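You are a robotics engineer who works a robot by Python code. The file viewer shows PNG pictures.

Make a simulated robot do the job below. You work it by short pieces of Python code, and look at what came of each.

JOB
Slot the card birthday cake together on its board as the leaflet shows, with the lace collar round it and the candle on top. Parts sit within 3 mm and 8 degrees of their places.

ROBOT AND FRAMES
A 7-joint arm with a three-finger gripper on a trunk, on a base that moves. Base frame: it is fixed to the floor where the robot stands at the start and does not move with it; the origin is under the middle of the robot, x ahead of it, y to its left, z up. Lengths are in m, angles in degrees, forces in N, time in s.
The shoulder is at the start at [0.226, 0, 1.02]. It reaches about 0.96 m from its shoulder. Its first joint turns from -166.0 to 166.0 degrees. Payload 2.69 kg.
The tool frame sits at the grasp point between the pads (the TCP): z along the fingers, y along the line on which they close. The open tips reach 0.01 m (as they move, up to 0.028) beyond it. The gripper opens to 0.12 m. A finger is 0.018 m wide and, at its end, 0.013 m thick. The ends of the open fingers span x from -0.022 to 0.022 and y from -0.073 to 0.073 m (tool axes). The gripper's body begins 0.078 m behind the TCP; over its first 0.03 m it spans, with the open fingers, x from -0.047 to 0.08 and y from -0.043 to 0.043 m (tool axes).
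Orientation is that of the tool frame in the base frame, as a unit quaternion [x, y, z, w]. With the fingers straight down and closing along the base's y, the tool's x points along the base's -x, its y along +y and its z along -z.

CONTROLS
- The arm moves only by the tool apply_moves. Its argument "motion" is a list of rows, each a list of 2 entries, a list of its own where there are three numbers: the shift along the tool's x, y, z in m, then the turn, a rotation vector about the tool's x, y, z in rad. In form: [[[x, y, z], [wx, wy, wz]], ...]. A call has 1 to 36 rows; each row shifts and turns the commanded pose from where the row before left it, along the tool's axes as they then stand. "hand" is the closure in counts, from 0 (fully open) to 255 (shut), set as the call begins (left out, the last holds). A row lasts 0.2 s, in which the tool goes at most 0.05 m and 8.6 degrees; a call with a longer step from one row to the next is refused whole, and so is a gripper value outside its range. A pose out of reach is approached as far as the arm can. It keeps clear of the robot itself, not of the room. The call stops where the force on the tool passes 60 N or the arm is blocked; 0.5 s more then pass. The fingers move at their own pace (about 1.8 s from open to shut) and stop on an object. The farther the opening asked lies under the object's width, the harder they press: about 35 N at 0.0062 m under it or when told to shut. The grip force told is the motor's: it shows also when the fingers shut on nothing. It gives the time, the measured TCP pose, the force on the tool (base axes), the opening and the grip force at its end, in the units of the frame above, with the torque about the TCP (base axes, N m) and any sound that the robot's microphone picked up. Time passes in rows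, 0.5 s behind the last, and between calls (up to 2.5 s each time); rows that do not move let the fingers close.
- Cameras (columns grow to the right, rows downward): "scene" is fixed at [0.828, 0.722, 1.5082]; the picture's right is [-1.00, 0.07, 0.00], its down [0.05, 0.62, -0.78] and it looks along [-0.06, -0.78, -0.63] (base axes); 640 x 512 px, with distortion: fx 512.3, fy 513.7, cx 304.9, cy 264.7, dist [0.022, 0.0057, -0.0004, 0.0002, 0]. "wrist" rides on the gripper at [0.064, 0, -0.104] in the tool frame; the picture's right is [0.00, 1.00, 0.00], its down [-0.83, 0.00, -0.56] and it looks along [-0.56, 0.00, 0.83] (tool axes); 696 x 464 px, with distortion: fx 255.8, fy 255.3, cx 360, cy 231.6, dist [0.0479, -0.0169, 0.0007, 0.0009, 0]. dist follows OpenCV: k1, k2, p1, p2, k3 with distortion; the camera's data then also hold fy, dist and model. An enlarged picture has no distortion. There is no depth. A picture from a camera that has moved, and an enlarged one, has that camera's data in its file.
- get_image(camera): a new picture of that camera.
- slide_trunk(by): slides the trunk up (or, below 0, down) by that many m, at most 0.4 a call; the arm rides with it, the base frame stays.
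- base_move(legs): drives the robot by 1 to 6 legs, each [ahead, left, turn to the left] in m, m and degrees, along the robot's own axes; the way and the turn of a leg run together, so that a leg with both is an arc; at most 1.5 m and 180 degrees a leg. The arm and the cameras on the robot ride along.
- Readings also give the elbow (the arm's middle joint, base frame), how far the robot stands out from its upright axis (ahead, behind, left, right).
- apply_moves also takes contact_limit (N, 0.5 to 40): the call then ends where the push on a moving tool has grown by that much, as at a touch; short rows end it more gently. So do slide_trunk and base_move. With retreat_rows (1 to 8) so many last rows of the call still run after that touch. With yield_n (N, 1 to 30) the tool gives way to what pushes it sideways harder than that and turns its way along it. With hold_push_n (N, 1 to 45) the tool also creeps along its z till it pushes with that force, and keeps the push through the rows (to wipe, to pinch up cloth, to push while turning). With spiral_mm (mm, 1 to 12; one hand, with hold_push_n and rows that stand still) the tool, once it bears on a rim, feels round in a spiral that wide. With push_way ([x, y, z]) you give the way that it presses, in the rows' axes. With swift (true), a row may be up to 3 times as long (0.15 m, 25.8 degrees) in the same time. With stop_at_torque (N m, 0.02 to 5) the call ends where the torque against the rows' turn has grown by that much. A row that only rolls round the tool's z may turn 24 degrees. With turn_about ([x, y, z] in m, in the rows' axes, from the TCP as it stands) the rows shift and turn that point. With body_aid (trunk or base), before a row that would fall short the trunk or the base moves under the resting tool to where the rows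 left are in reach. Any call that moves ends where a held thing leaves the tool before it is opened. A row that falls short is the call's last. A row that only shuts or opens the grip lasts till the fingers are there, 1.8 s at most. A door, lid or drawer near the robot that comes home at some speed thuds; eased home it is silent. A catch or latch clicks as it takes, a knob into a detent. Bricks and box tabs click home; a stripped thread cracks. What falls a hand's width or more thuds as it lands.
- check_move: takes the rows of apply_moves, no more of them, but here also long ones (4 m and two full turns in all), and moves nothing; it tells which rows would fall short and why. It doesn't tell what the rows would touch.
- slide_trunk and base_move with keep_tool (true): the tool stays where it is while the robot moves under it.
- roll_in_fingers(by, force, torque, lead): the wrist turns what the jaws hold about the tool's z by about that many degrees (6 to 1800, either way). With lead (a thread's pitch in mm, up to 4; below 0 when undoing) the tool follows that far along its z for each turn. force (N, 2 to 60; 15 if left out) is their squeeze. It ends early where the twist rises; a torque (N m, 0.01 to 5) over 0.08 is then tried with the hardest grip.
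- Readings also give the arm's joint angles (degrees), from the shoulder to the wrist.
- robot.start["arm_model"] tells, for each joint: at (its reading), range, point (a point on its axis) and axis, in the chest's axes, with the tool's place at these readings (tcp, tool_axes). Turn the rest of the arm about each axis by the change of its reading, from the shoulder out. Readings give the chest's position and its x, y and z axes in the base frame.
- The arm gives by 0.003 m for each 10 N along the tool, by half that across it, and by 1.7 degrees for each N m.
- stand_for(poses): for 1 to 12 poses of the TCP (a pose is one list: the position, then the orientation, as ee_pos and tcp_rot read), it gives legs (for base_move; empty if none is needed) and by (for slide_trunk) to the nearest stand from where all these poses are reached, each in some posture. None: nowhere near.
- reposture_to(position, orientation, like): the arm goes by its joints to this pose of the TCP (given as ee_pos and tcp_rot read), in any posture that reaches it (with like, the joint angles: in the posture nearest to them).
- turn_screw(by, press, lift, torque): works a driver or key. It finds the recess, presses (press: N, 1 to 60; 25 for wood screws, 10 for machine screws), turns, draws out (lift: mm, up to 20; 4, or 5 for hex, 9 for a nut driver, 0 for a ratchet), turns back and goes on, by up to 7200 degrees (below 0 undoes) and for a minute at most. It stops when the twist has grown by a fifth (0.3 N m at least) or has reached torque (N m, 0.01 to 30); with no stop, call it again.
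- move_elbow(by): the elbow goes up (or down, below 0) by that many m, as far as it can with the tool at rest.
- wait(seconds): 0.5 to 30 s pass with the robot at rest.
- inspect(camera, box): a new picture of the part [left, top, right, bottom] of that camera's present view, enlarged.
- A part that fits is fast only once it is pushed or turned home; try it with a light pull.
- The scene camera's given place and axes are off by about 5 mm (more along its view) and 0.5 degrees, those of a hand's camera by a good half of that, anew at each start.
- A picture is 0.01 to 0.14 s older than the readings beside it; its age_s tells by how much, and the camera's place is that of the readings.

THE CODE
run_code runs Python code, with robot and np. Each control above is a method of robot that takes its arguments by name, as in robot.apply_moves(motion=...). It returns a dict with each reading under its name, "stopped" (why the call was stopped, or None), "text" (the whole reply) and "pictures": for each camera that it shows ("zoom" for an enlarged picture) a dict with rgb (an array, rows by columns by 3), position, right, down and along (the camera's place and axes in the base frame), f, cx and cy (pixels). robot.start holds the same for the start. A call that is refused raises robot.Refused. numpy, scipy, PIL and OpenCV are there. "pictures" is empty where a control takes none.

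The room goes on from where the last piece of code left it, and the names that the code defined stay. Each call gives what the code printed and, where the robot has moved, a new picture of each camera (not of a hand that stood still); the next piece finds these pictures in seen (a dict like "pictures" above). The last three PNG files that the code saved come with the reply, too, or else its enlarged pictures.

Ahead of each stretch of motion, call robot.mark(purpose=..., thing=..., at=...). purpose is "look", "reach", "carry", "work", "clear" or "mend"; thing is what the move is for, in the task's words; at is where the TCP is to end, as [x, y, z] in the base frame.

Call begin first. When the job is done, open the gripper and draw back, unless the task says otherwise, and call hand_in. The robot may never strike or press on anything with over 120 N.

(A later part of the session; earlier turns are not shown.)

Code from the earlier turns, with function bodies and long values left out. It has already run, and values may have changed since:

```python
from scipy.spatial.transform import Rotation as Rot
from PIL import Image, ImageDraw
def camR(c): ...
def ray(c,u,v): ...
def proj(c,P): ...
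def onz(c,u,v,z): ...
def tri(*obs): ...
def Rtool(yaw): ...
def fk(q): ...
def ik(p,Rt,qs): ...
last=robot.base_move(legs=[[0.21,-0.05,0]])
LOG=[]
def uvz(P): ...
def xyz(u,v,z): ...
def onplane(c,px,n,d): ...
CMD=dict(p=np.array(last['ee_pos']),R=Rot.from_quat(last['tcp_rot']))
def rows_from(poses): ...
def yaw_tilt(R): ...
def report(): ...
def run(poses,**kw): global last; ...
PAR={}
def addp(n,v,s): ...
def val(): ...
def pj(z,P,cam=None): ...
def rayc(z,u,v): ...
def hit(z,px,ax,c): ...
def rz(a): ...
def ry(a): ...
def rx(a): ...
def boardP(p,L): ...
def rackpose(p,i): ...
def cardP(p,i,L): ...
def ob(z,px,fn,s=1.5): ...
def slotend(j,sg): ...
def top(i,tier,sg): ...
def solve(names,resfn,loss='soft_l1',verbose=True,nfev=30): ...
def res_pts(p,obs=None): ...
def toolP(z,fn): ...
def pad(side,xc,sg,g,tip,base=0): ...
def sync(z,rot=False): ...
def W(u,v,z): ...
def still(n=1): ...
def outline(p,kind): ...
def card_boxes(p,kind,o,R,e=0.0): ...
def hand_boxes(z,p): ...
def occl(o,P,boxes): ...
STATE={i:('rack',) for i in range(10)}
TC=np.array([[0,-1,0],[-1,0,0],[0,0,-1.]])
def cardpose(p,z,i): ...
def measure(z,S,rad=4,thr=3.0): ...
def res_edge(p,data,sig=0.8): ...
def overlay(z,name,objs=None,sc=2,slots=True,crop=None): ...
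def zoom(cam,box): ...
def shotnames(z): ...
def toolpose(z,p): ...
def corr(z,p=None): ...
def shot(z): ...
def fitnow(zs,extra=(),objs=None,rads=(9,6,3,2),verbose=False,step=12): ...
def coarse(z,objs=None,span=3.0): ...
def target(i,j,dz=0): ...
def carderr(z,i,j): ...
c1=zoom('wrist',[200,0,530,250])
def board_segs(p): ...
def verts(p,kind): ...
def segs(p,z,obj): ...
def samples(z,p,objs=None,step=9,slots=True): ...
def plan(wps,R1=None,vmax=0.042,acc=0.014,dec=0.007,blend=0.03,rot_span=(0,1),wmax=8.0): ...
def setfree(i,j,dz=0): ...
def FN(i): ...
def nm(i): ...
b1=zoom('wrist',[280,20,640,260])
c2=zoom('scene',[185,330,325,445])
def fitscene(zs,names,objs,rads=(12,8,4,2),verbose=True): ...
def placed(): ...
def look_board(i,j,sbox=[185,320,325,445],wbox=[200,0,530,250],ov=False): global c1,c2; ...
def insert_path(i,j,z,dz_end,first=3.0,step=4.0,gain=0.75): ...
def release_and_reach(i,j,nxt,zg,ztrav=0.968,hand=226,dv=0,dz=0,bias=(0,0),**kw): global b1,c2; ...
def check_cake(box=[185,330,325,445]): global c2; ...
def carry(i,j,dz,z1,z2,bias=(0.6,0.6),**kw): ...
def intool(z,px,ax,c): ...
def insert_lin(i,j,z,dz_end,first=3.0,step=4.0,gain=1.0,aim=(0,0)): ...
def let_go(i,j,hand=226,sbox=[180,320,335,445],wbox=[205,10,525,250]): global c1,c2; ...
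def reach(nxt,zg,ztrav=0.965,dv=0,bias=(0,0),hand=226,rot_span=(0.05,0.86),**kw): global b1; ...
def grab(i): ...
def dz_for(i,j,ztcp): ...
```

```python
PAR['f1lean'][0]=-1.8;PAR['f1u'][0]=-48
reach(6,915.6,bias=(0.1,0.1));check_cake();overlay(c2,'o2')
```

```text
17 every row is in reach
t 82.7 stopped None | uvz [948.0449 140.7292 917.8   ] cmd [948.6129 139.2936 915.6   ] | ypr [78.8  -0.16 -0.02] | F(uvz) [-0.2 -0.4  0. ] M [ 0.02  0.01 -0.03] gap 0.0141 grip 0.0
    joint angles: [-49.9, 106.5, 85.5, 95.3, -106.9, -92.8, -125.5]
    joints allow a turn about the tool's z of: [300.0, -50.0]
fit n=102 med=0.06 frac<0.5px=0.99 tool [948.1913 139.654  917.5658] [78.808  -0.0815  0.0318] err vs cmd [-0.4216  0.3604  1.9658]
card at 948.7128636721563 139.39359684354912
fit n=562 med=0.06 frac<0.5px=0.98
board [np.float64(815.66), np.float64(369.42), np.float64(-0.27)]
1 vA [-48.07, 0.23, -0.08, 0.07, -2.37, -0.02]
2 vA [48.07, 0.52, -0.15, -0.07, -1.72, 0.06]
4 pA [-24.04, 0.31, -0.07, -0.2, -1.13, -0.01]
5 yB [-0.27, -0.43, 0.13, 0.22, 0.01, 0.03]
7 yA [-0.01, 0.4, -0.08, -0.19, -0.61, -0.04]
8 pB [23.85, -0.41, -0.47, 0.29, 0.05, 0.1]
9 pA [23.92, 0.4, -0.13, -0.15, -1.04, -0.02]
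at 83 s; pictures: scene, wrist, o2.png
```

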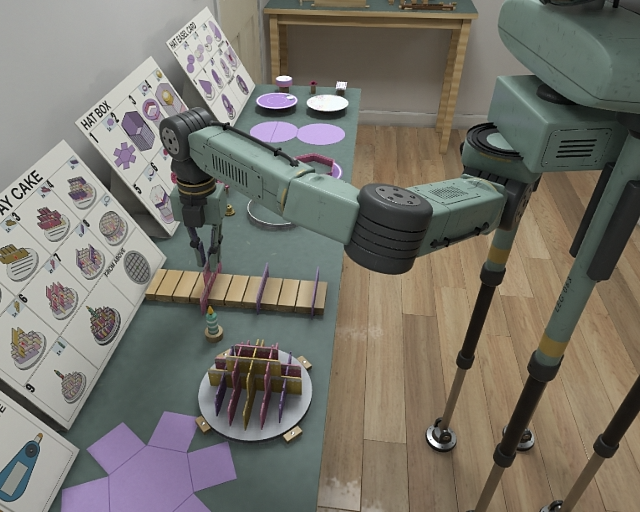

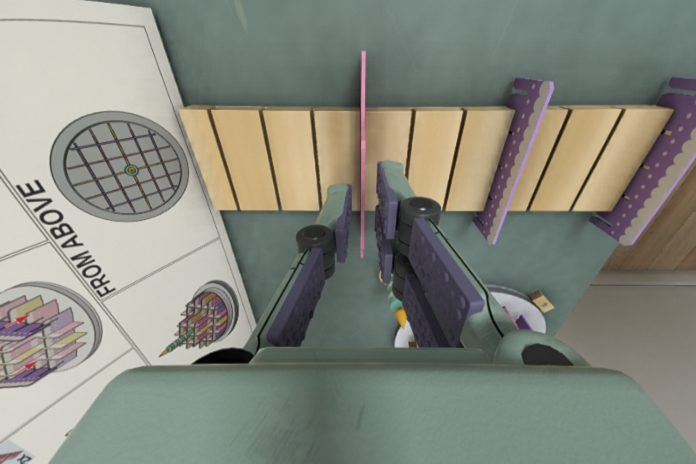

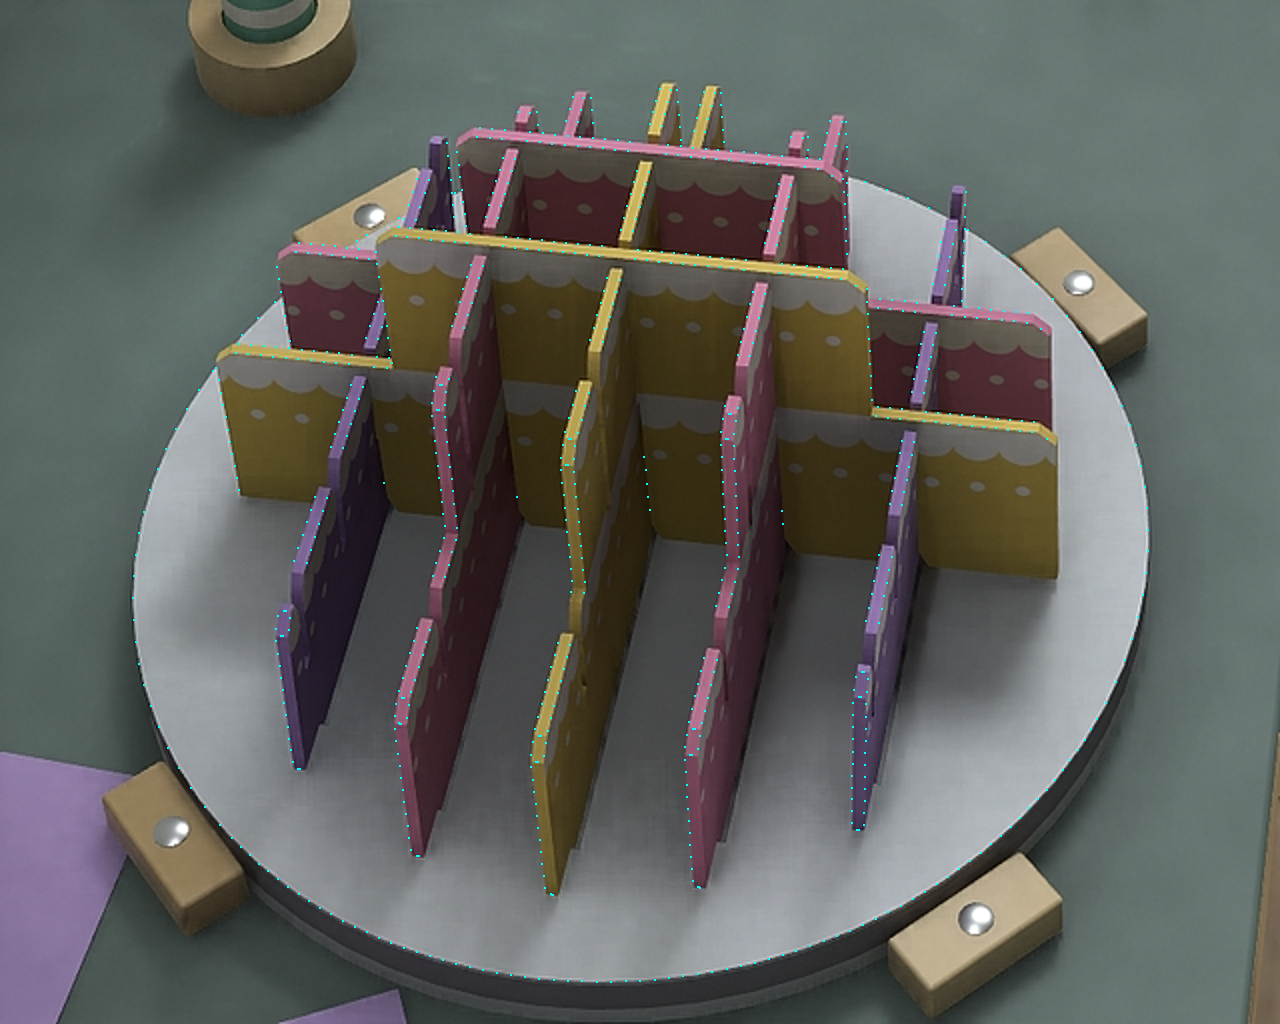

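```python
PAR['byaw'][1:]=[-0.14,0.03]
for m in (5,8): PAR['f%dz'%m][2]=0.2
check_cake()
HN=grab(6)
carry(6,-1,81,1.028,1.028,blend=0.025,bias=(1.6,-0.2),rot_span=(0.23,0.95),wmax=8.3)
look_board(6,-1,sbox=[180,305,335,445],wbox=[190,20,490,240])
```

```text
fit n=561 med=0.05 frac<0.5px=0.98
board [np.float64(815.66), np.float64(369.42), np.float64(-0.15)]
1 vA [-48.08, 0.31, -0.1, -0.06, -2.34, -0.03]
2 vA [48.07, 0.45, -0.12, -0.19, -1.72, 0.08]
4 pA [-24.03, 0.36, -0.08, -0.33, -1.13, -0.0]
5 yB [-0.18, -0.39, 0.01, 0.12, 0.02, 0.05]
7 yA [-0.01, 0.4, -0.08, -0.32, -0.62, -0.03]
8 pB [23.53, -0.57, -0.03, 0.19, -0.0, 0.14]
9 pA [23.92, 0.36, -0.12, -0.28, -1.04, -0.02]
t 83.6 stopped None | uvz [948.0449 140.7292 917.9   ] cmd [948.6129 139.2936 915.6   ] | ypr [78.8  -0.23 -0.1 ] | F(uvz) [-0.4  0.2 -0.2] M [-0.02 -0.    0.01] gap 0.0018 grip 31.6
    mean force: [-0.03, 0.04, 0.05]
    joint angles: [-49.9, 106.5, 85.5, 95.3, -106.9, -92.8, -125.5]
    joints allow a turn about the tool's z of: [300.0, -50.0]
fit n=47 med=0.11 frac<0.5px=0.81 tool [948.6227 139.7817 918.2864] [78.838  -0.0446 -0.0201] err vs cmd [0.0098 0.4881 2.6864]
in hand [  0.1123  -0.3847 -19.6806] 0.010967283362232806
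19 every row is in reach
t 87.7 stopped None | uvz [ 815.8815  394.1757 1009.9   ] cmd [ 814.5069  393.5858 1007.3232] | ypr [-11.36  -0.14   0.22] | F(uvz) [-0.3  0.1  0.1] M [-0.02 -0.01 -0.02] gap 0.0018 grip 31.1
    joint angles: [-79.1, 107.4, 74.0, 88.1, -107.3, -105.8, -2.7]
    joints allow a turn about the tool's z of: [170.0, -80.0]
s87.7_tx 0.16±0.10; s87.7_ty 0.20±0.11; s87.7_tz -0.38±0.10; s87.7_rx 0.02±0.04; s87.7_ry -0.02±0.04; s87.7_rz 0.02±0.04; h6u -0.22±0.08; h6v -0.28±0.10; h6z -19.17±0.16; h6yaw -0.07±0.09; h6lean -0.38±0.10; h6pit 0.00±0.10; bu 815.69±0.03; bv 369.39±0.04; byaw -0.14±0.02
fit n=745 med=0.11 frac<0.5px=0.94 tool [ 816.0422  394.3743 1009.5244] [-11.3463  -0.1555   0.2318] err vs cmd [1.5353 0.7885 2.2012]
card 6 foot off (across,along,up) [-1.12  0.19 83.72] yaw,lean,pitch [ 0.08 -0.12  0.11]
at 88 s; pictures: scene, wrist, 180_zoom.png, 183_zoom.png, 184_zoom.png
```

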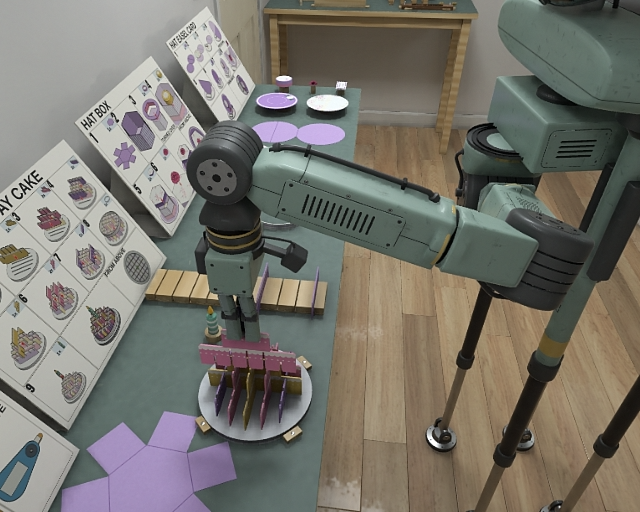

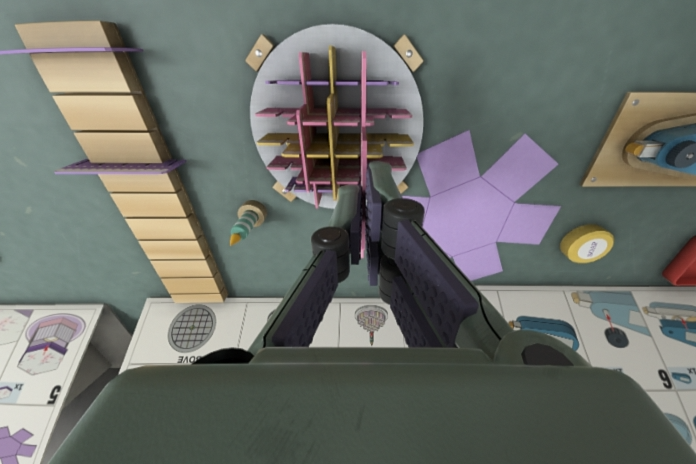

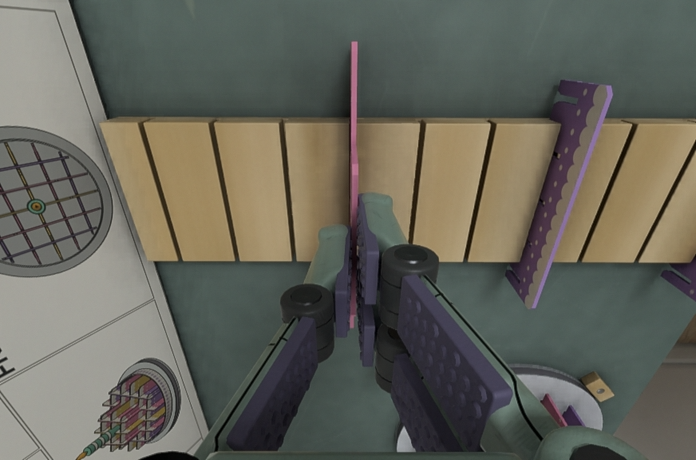

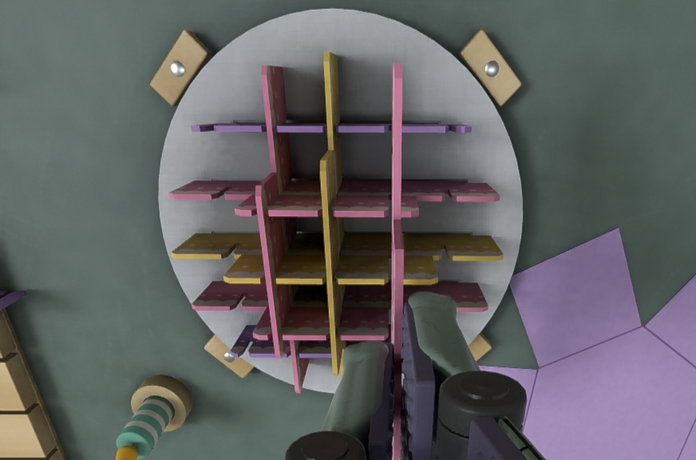

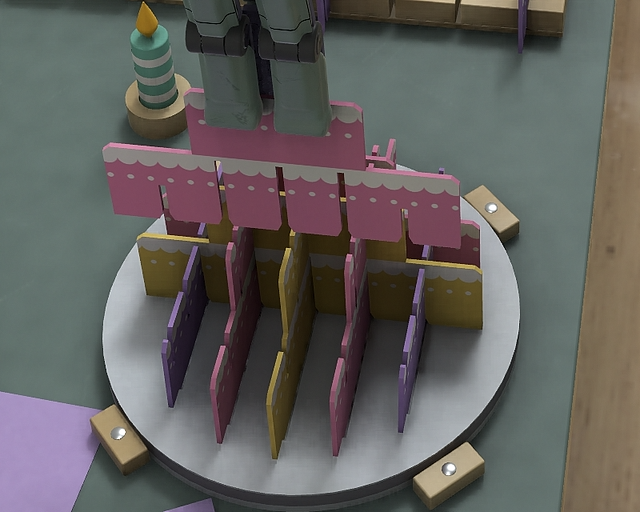

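```python
robot.mark(purpose='work',thing=nm(6),at=list(target(6,-1,8)[0]))
run(insert_lin(6,-1,c1,dz_for(6,-1,933.2),first=5,step=5,gain=1.0,aim=(-0.44,-0.1)),contact_limit=5)
c1=zoom('wrist',[180,10,500,250]);c2=zoom('scene',[180,320,335,445])
```

```text
card 6 foot off (across,along,up) [-1.12  0.19 83.72] yaw,lean,pitch [ 0.08 -0.12  0.11]
t 91.4 stopped None | uvz [816.941  393.4705 934.2   ] cmd [814.2122 392.9115 933.2   ] | ypr [-11.25  -0.14   0.22] | F(uvz) [-0.1  0.7  0.7] M [ 0.02 -0.03  0.02] gap 0.0018 grip 30.9
    joint angles: [-80.7, 101.4, 78.3, 94.5, -102.2, -100.5, -4.8]
    joints allow a turn about the tool's z of: [170.0, -150.0]
at 91 s; pictures: scene, wrist, 187_zoom.png, 188_zoom.png
```

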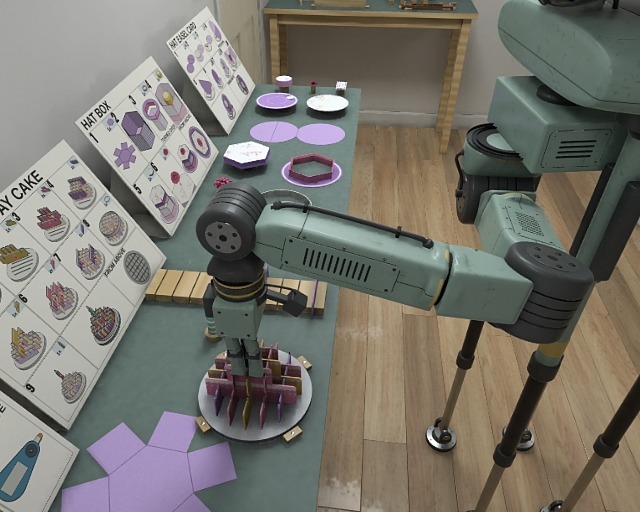

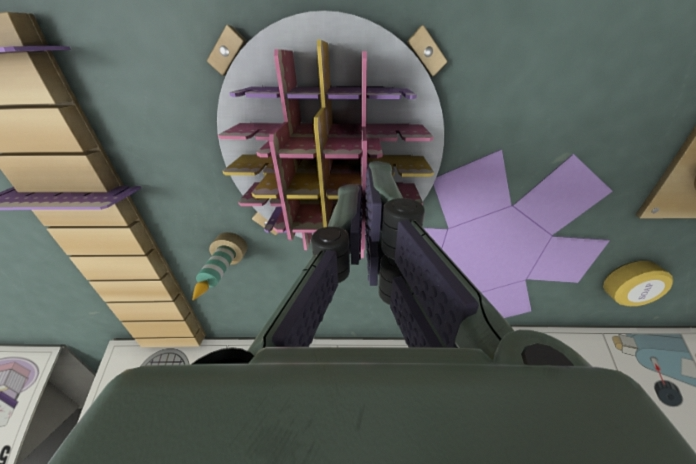

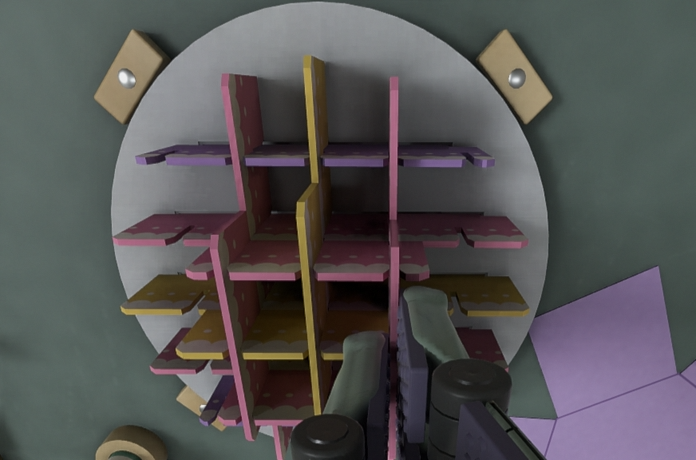

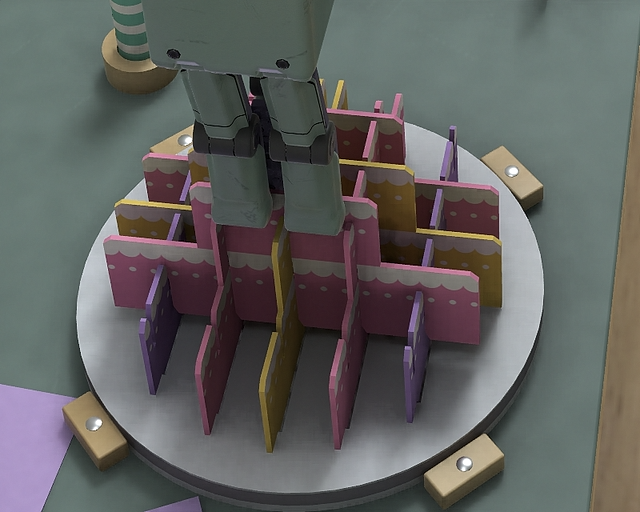

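```python
for m,j in ((1,-2),(4,-1),(7,0),(9,1),(2,2)): PAR['f%dlean'%m][0]=0;PAR['f%du'%m][0]=j*24+0.2;PAR['f%dyaw'%m][0]=0
for m in (5,8): PAR['f%dv'%m][0]=0
let_go(6,-1,wbox=[180,10,500,250])
```

```text
t 92.0 stopped None | uvz [814.803  393.9593 936.5   ] cmd [814.2122 392.9115 933.2   ] | ypr [-11.25  -0.18  -0.48] | F(uvz) [-0.5  0.3  0.5] M [0.   0.03 0.02] gap 0.0141 grip 0.1
    mean force: [-0.09, 0.22, -0.21]
    joint angles: [-80.9, 101.2, 78.1, 94.4, -102.5, -100.6, -4.7]
    joints allow a turn about the tool's z of: [170.0, -150.0]
fit n=766 med=0.10 frac<0.5px=0.97 tool [815.2841 393.4955 934.8037] [-11.338   -0.1229  -0.3176] err vs cmd [1.0719 0.584  1.6037]
board [815.66, 369.44, -0.15]
1 vA [-48.01, 0.43, -0.07, -0.21, -0.17, 0.09]
2 vA [48.14, 0.31, -0.05, -0.21, -0.55, -0.03]
4 pA [-24.04, 0.35, 0.02, -0.22, -0.07, -0.04]
5 yB [-0.16, -0.39, 0.06, 0.02, -0.01, -0.06]
6 pB [-24.26, -0.31, 0.04, 0.03, -0.09, -0.04]
7 yA [-0.02, 0.36, -0.03, -0.18, 0.08, -0.02]
8 pB [23.6, -0.48, 0.01, -0.02, -0.07, -0.11]
9 pA [24.12, 0.16, -0.08, -0.18, -0.05, -0.08]
at 92 s; pictures: scene, wrist, o2.png
```

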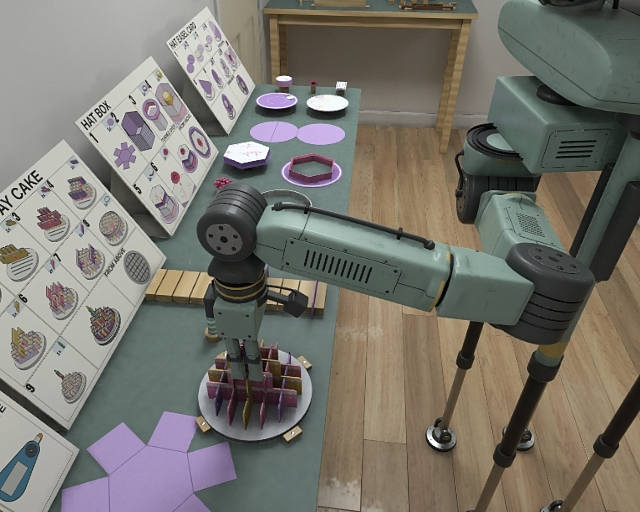

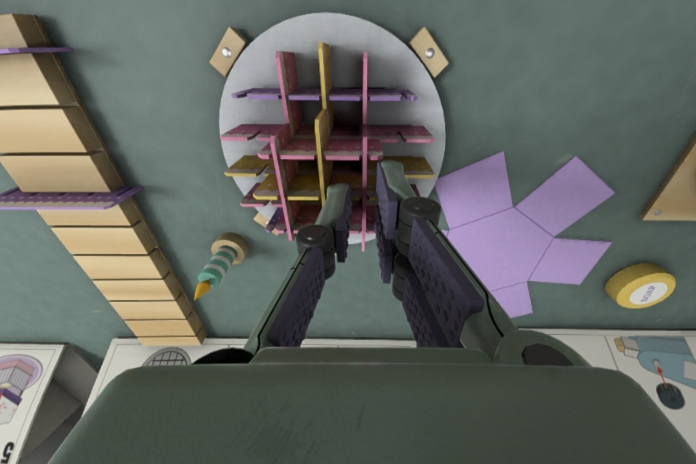

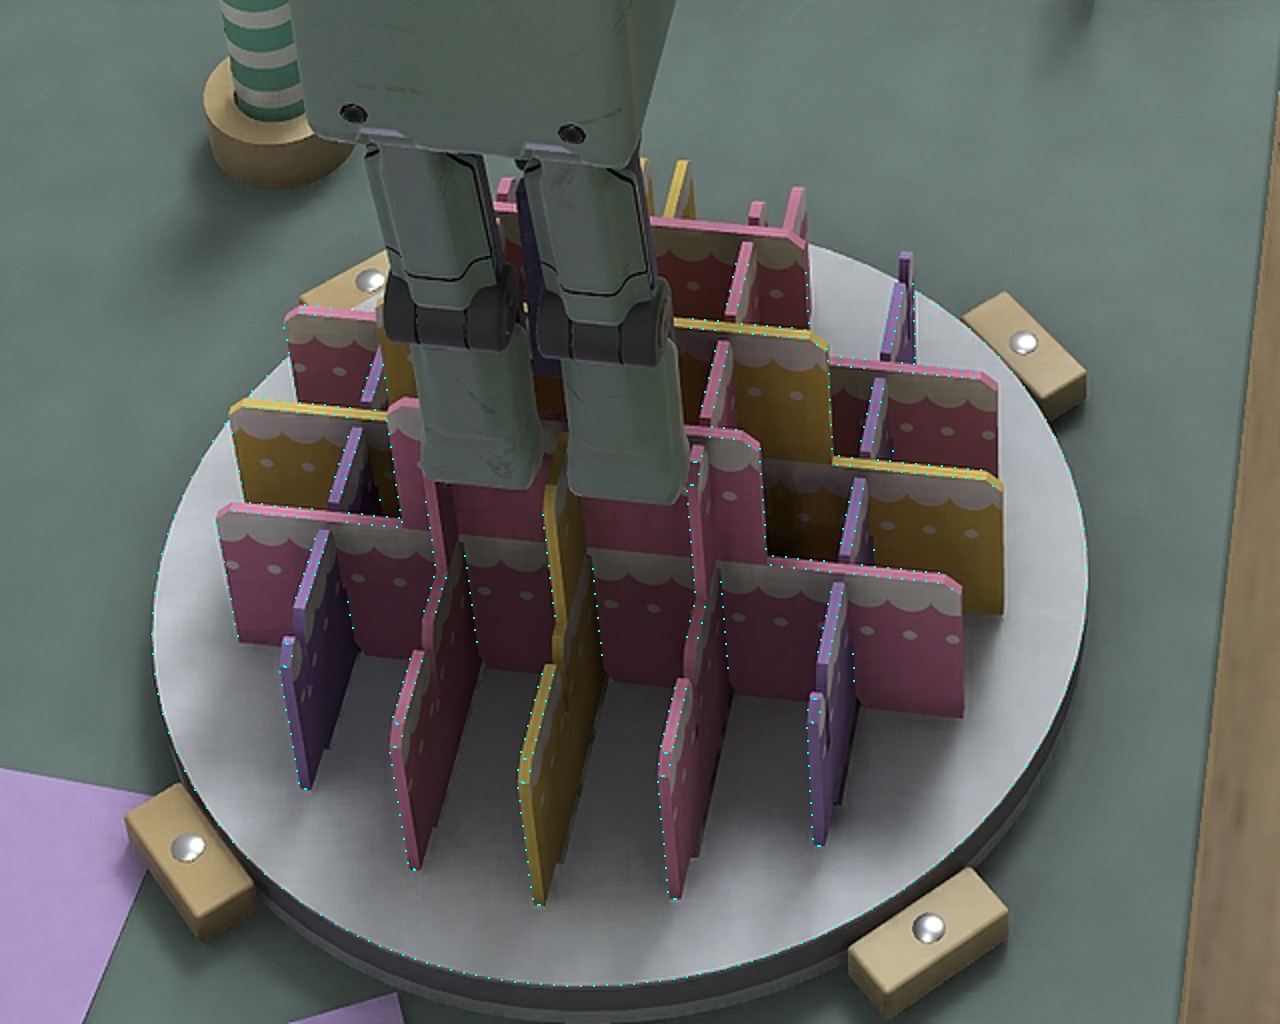

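```python
PAR['f6z'][2]=0.2
reach(3,880.8,ztrav=0.96,bias=(-0.1,0.5),rot_span=(0.03,0.82))
```

```text
17 every row is in reach
t 95.8 stopped None | uvz [846.7322 139.3639 881.7   ] cmd [846.6705 138.8433 880.8   ] | ypr [78.8   0.15  0.18] | F(uvz) [ 0.2  0.  -0.3] M [ 0.01  0.02 -0.01] gap 0.0141 grip 0.2
    joint angles: [-63.8, 104.9, 83.8, 117.8, -106.0, -88.6, -133.7]
    joints allow a turn about the tool's z of: [310.0, -40.0]
fit n=69 med=0.10 frac<0.5px=0.96 tool [846.2892 142.3633 880.8277] [78.8282 -0.0265  0.145 ] err vs cmd [-0.3813  3.5201  0.0277]
card at 846.5704690065274 139.3432714124025
at 96 s; pictures: scene, wrist, 196_zoom.png
```

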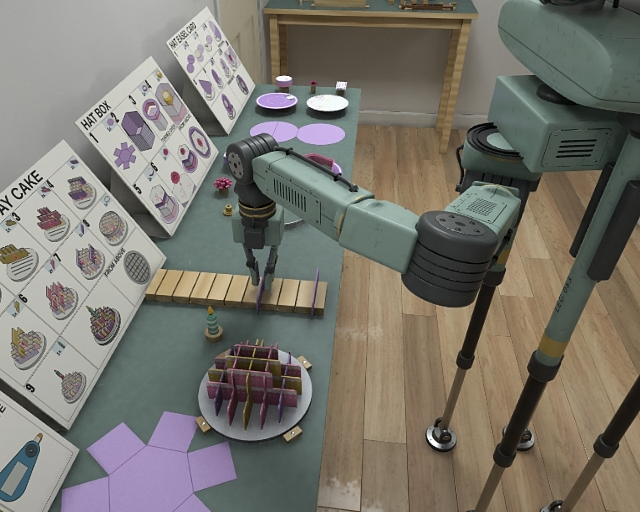

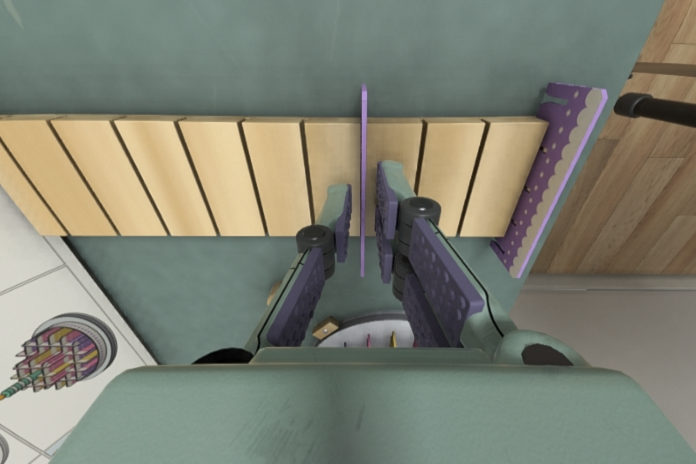

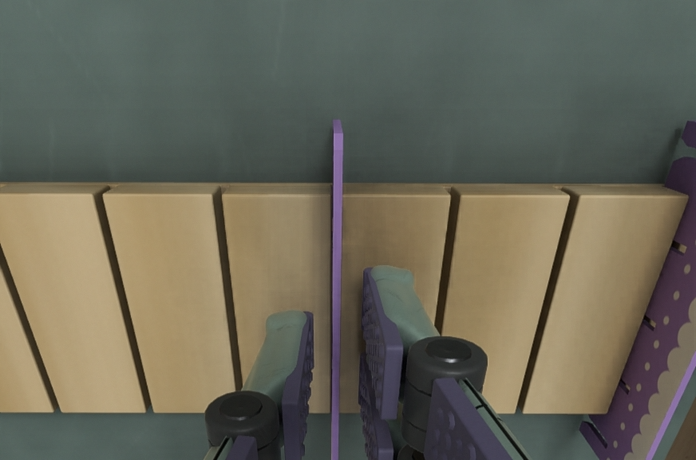

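```python
b2=zoom('wrist',[320,70,650,290])
for n in shotnames(b2): PAR[n][0]=0
coarse(b2,[0,3]);fitnow([b2,b1],objs=[0,3],verbose=True);overlay(b2,'o1')
```

```text
s95.8_tx -0.41±0.04; s95.8_ty -0.27±0.07; s95.8_tz -0.99±0.20; s95.8_rx 0.05±0.07; s95.8_ry -0.11±0.11; s95.8_rz -0.01±0.04
fit n=195 med=0.07 frac<0.5px=0.95 tool [846.3222 139.0977 880.7075] [78.798   0.0312  0.2029] err vs cmd [-0.3483  0.2544 -0.0925]
at 96 s; pictures: o1.png
```

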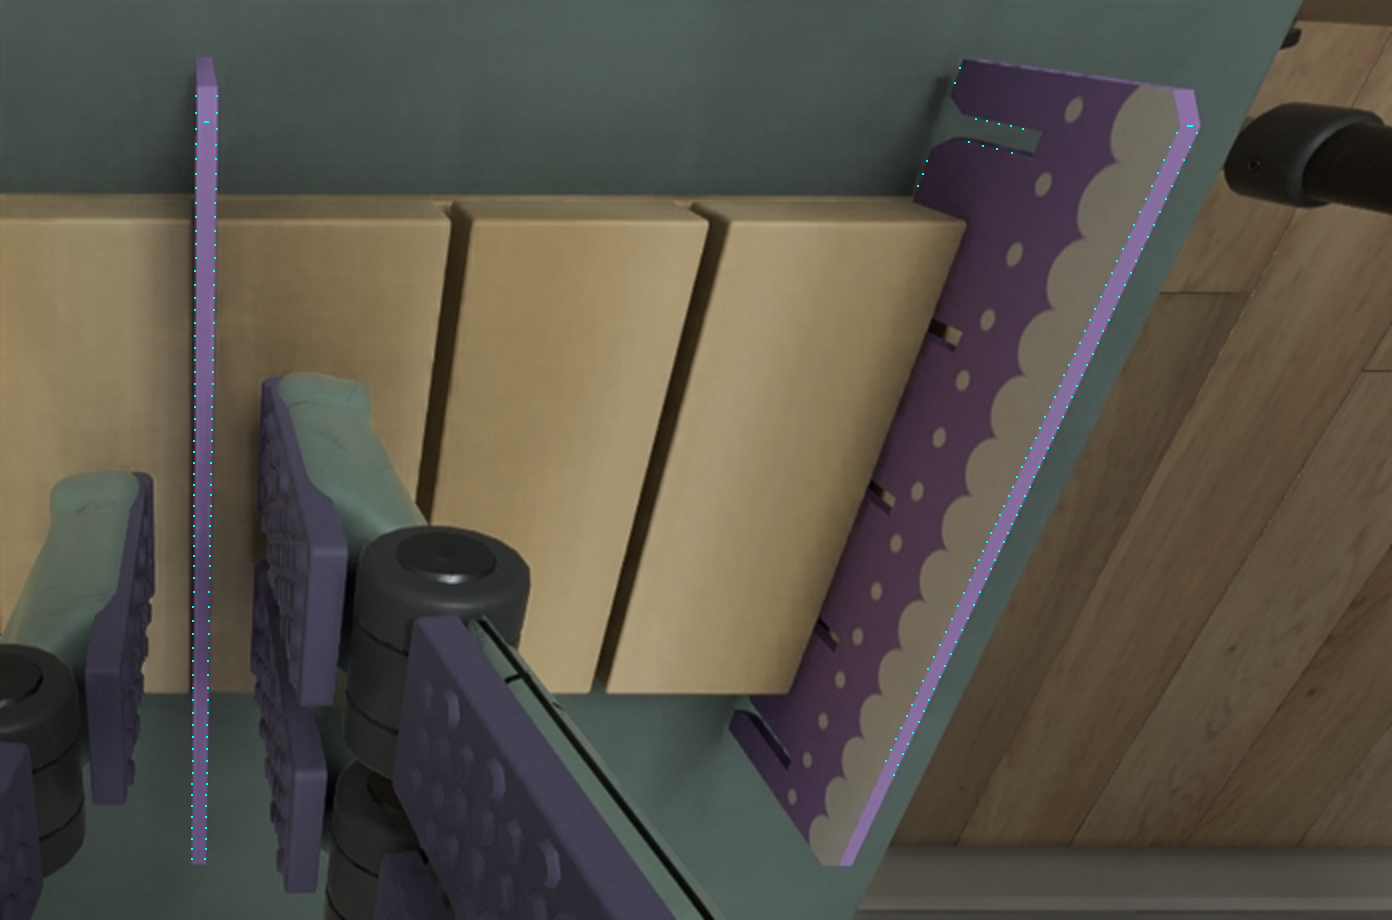

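```python
def draw_fingers(z,name,crop,sc=4,g=None):
    p=val();e,R=toolpose(z,p);g=(z['gap'] if g is None else g)/2
    im=Image.fromarray(z['rgb']).resize((z['rgb'].shape[1]*sc,z['rgb'].shape[0]*sc),Image.BICUBIC);d=ImageDraw.Draw(im)
    for x0,x1 in ((4,22),(-22,-4)):
        for zz in (26.5,-8):
            Q=np.array([[x0,g,zz],[x1,g,zz],[x1,g+13,zz],[x0,g+13,zz],[x0,g,zz]]);q=(pj(z,e+Q@R.T)+0.5)*sc-0.5
            d.line([tuple(a) for a in q],fill=(0,255,255),width=1)
    im.crop([c*sc for c in crop]).save(name+'.png')
za=[z for z in LOG if z['cam']=='scene' and abs(z['t']-60.5)<0.1][0]
zb=[z for z in LOG if z['cam']=='scene' and abs(z['t']-92.0)<0.1][0]
draw_fingers(za,'o1',[170,0,410,150]);draw_fingers(zb,'o2',[160,120,410,300])
```

```text
at 96 s; pictures: o1.png, o2.png
```

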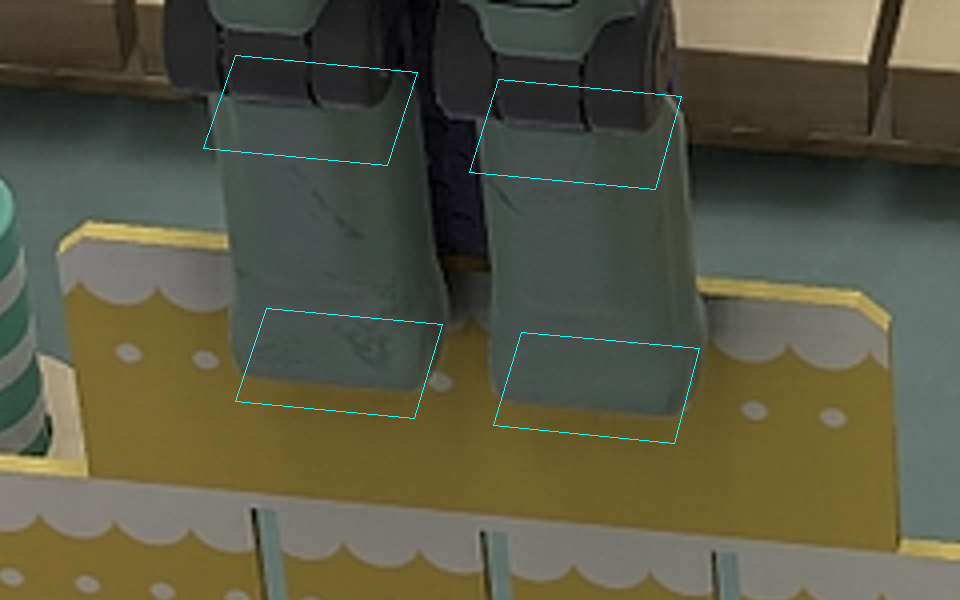

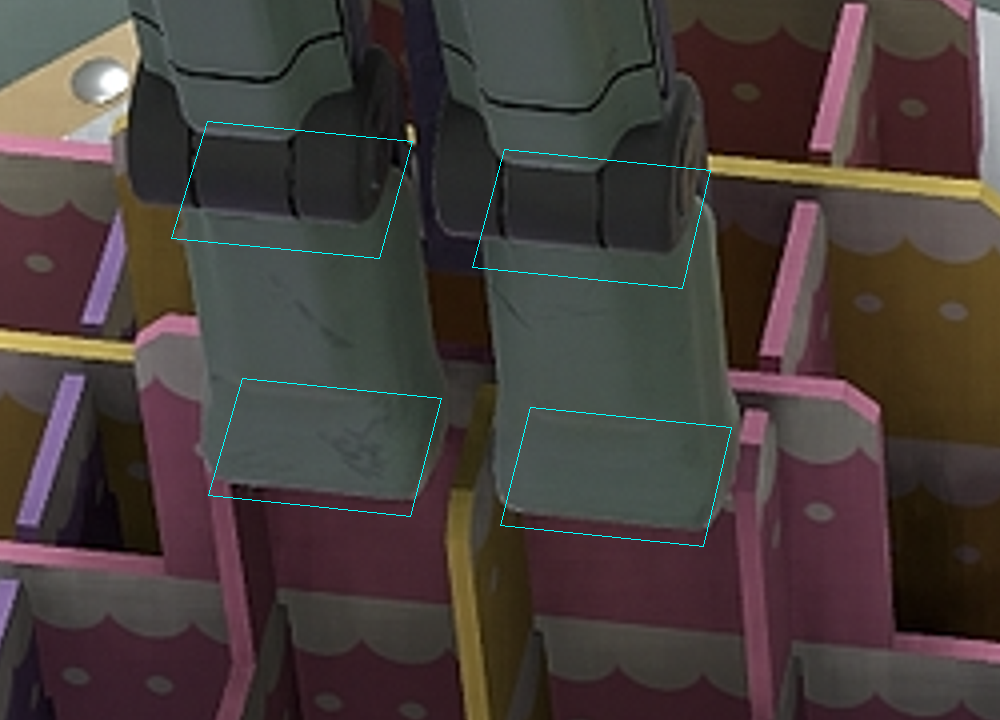

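```python
def grab2(i,zl):
    k='h%d'%i
    p=val();e,R=toolpose(zl,p);o,Rc=cardpose(p,zl,i);Ht=p['H1']
    t=(R@TC).T@(o+Rc@np.array([0,0,Ht])-e);pit=Rot.from_matrix((R@TC).T@Rc).as_euler('ZYX',degrees=True)[2];print('in hand',t,pit)
    run(still(1),hand=255)
    assert 0.001<last['finger_gap']<0.003
    addp(k+'u',-0.05,0.3);addp(k+'v',t[1],0.5);addp(k+'z',t[2],0.5);addp(k+'yaw',-0.05,0.5);addp(k+'lean',0.0,0.7);addp(k+'pit',pit,0.5)
    STATE[i]=('hand',k);return [k+a for a in ('u','v','z','yaw','lean','pit')]
HN=grab2(3,b2)
carry(3,2,49,0.955,0.955,blend=0.025,bias=(1.2,1.2),rot_span=(0.16,0.9),wmax=8.3,dec=0.005)
look_board(3,2,sbox=[180,295,335,445],wbox=[255,10,585,250],ov=True)
```

```text
in hand [  0.3198   0.1871 -17.15  ] -0.1927470157295758
t 96.8 stopped None | uvz [846.8303 139.3836 881.6   ] cmd [846.6705 138.8433 880.8   ] | ypr [78.8   0.07  0.09] | F(uvz) [ 0.7 -1.3 -0.7] M [ 0.    0.   -0.02] gap 0.0023 grip 31.4
    mean force: [0.22, 0.14, -0.15]
    joint angles: [-63.8, 104.9, 83.8, 117.8, -106.0, -88.6, -133.7]
    joints allow a turn about the tool's z of: [310.0, -40.0]
17 every row is in reach
t 100.5 stopped None | uvz [814.2063 321.7292 938.6   ] cmd [814.0934 320.1586 937.7438] | ypr [-11.71  -0.23  -0.02] | F(uvz) [ 0.9  0.1 -1.2] M [-0.03 -0.05 -0.01] gap 0.0023 grip 30.9
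    joint angles: [-80.4, 103.1, 77.1, 104.9, -106.0, -98.6, -15.7]
    joints allow a turn about the tool's z of: [190.0, -100.0]
s100.5_tx 0.18±0.07; s100.5_ty -1.28±0.06; s100.5_tz -0.34±0.08; s100.5_rx 0.08±0.03; s100.5_ry 0.01±0.04; s100.5_rz -0.00±0.03; h3u 0.00±0.10; h3v 0.27±0.09; h3z -17.12±0.18; h3yaw -0.17±0.14; h3lean -0.11±0.32; h3pit -0.28±0.16; bu 815.68±0.03; bv 369.40±0.04; byaw -0.15±0.02
fit n=763 med=0.10 frac<0.5px=0.94 tool [814.3854 320.4473 938.2592] [-11.7106  -0.2313   0.0571] err vs cmd [0.292  0.2886 0.5153]
card 3 foot off (across,along,up) [ 0.89 -0.87 49.55] yaw,lean,pitch [-0.38 -0.01 -0.07]
at 101 s; pictures: scene, wrist, o1.png, o2.png
```

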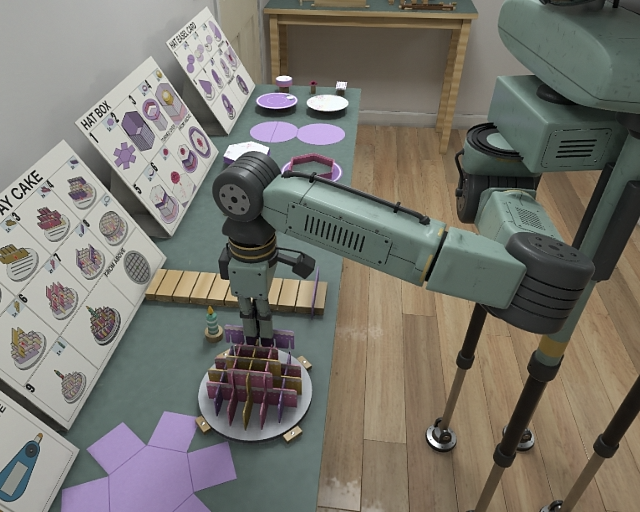

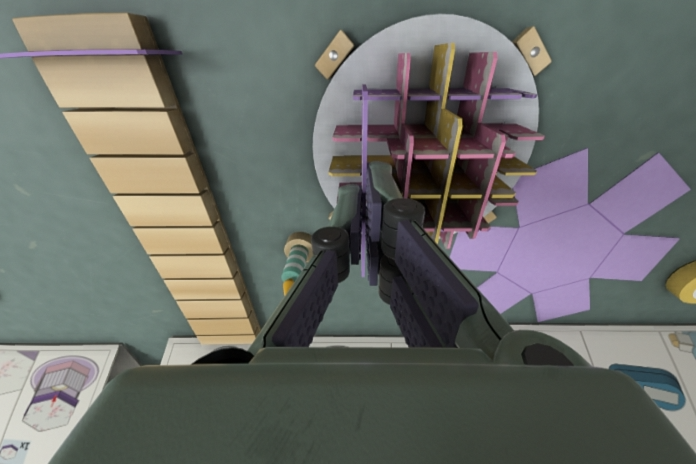

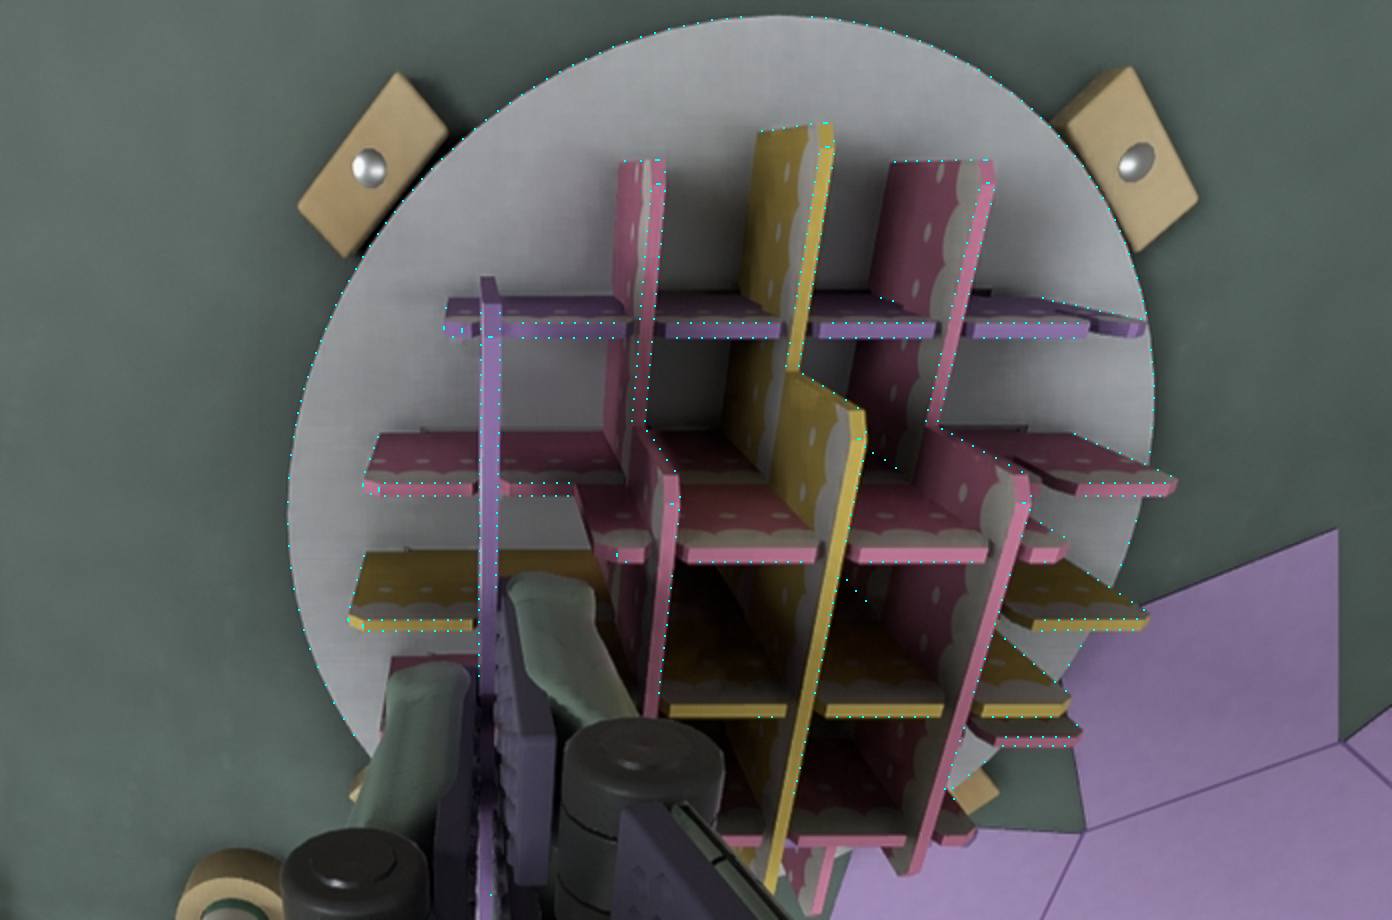

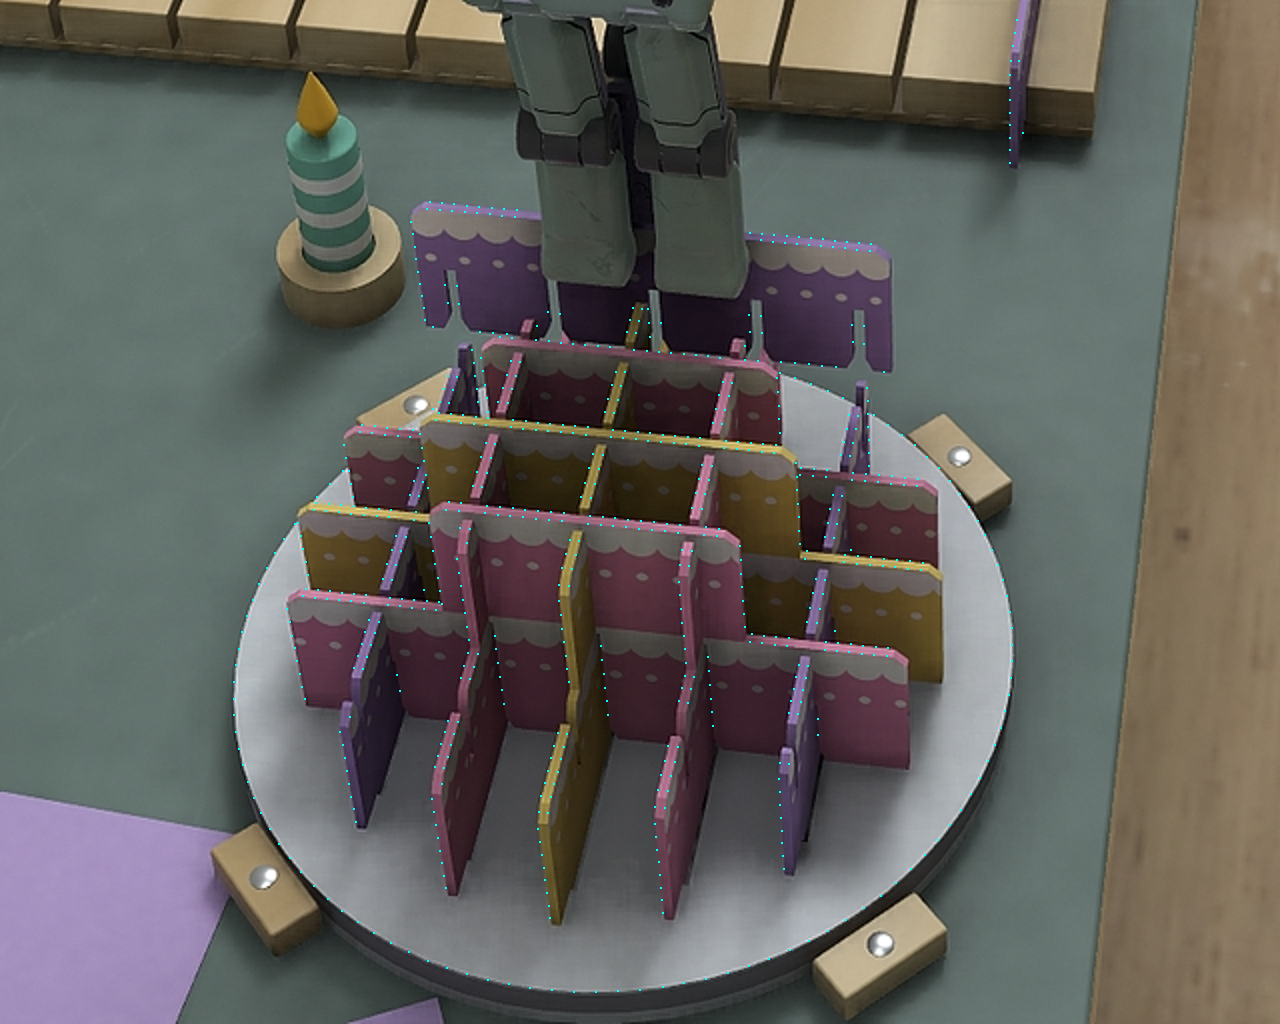

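```python
robot.mark(purpose='work',thing=nm(3),at=list(target(3,2,10)[0]))
ps=insert_lin(3,2,c1,dz_for(3,2,898.3),first=2.5,step=4.7,gain=1.0,aim=(0.0,0.0))
Rn=Rot.from_euler('z',0.35,degrees=True)*CMD['R'];ps=[(a,Rn) for a,_ in ps]
run(ps,contact_limit=4)
look_board(3,2,sbox=[180,305,335,445],wbox=[255,0,595,260])
```

```text
card 3 foot off (across,along,up) [ 0.89 -0.87 49.55] yaw,lean,pitch [-0.38 -0.01 -0.07]
t 102.7 stopped None | uvz [815.8927 321.9658 899.5   ] cmd [814.9669 321.0511 898.3   ] | ypr [-11.14  -0.11  -0.01] | F(uvz) [-0.3 -0.2  0.7] M [-0.02  0.02  0.  ] gap 0.0023 grip 30.9
    joint angles: [-80.6, 100.5, 80.6, 106.7, -102.7, -95.7, -16.7]
    joints allow a turn about the tool's z of: [190.0, -140.0]
s102.7_tx -0.22±0.06; s102.7_ty -0.83±0.05; s102.7_tz -0.27±0.07; s102.7_rx 0.09±0.03; s102.7_ry -0.41±0.04; s102.7_rz -0.20±0.04; h3u -0.08±0.08; h3v 0.26±0.10; h3z -17.03±0.18; h3yaw -0.06±0.12; h3lean 0.20±0.68; h3pit -0.54±0.21; bu 816.07±0.04; bv 369.36±0.03; byaw -0.11±0.02
fit n=792 med=0.34 frac<0.5px=0.63 tool [815.6686 321.14   899.227 ] [-11.3409  -0.5326  -0.0057] err vs cmd [0.7017 0.0889 0.927 ]
card 3 foot off (across,along,up) [-0.13  0.1  10.6 ] yaw,lean,pitch [ 0.07  0.3  -0.02]
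at 103 s; pictures: scene, wrist, 206_zoom.png, 207_zoom.png
```

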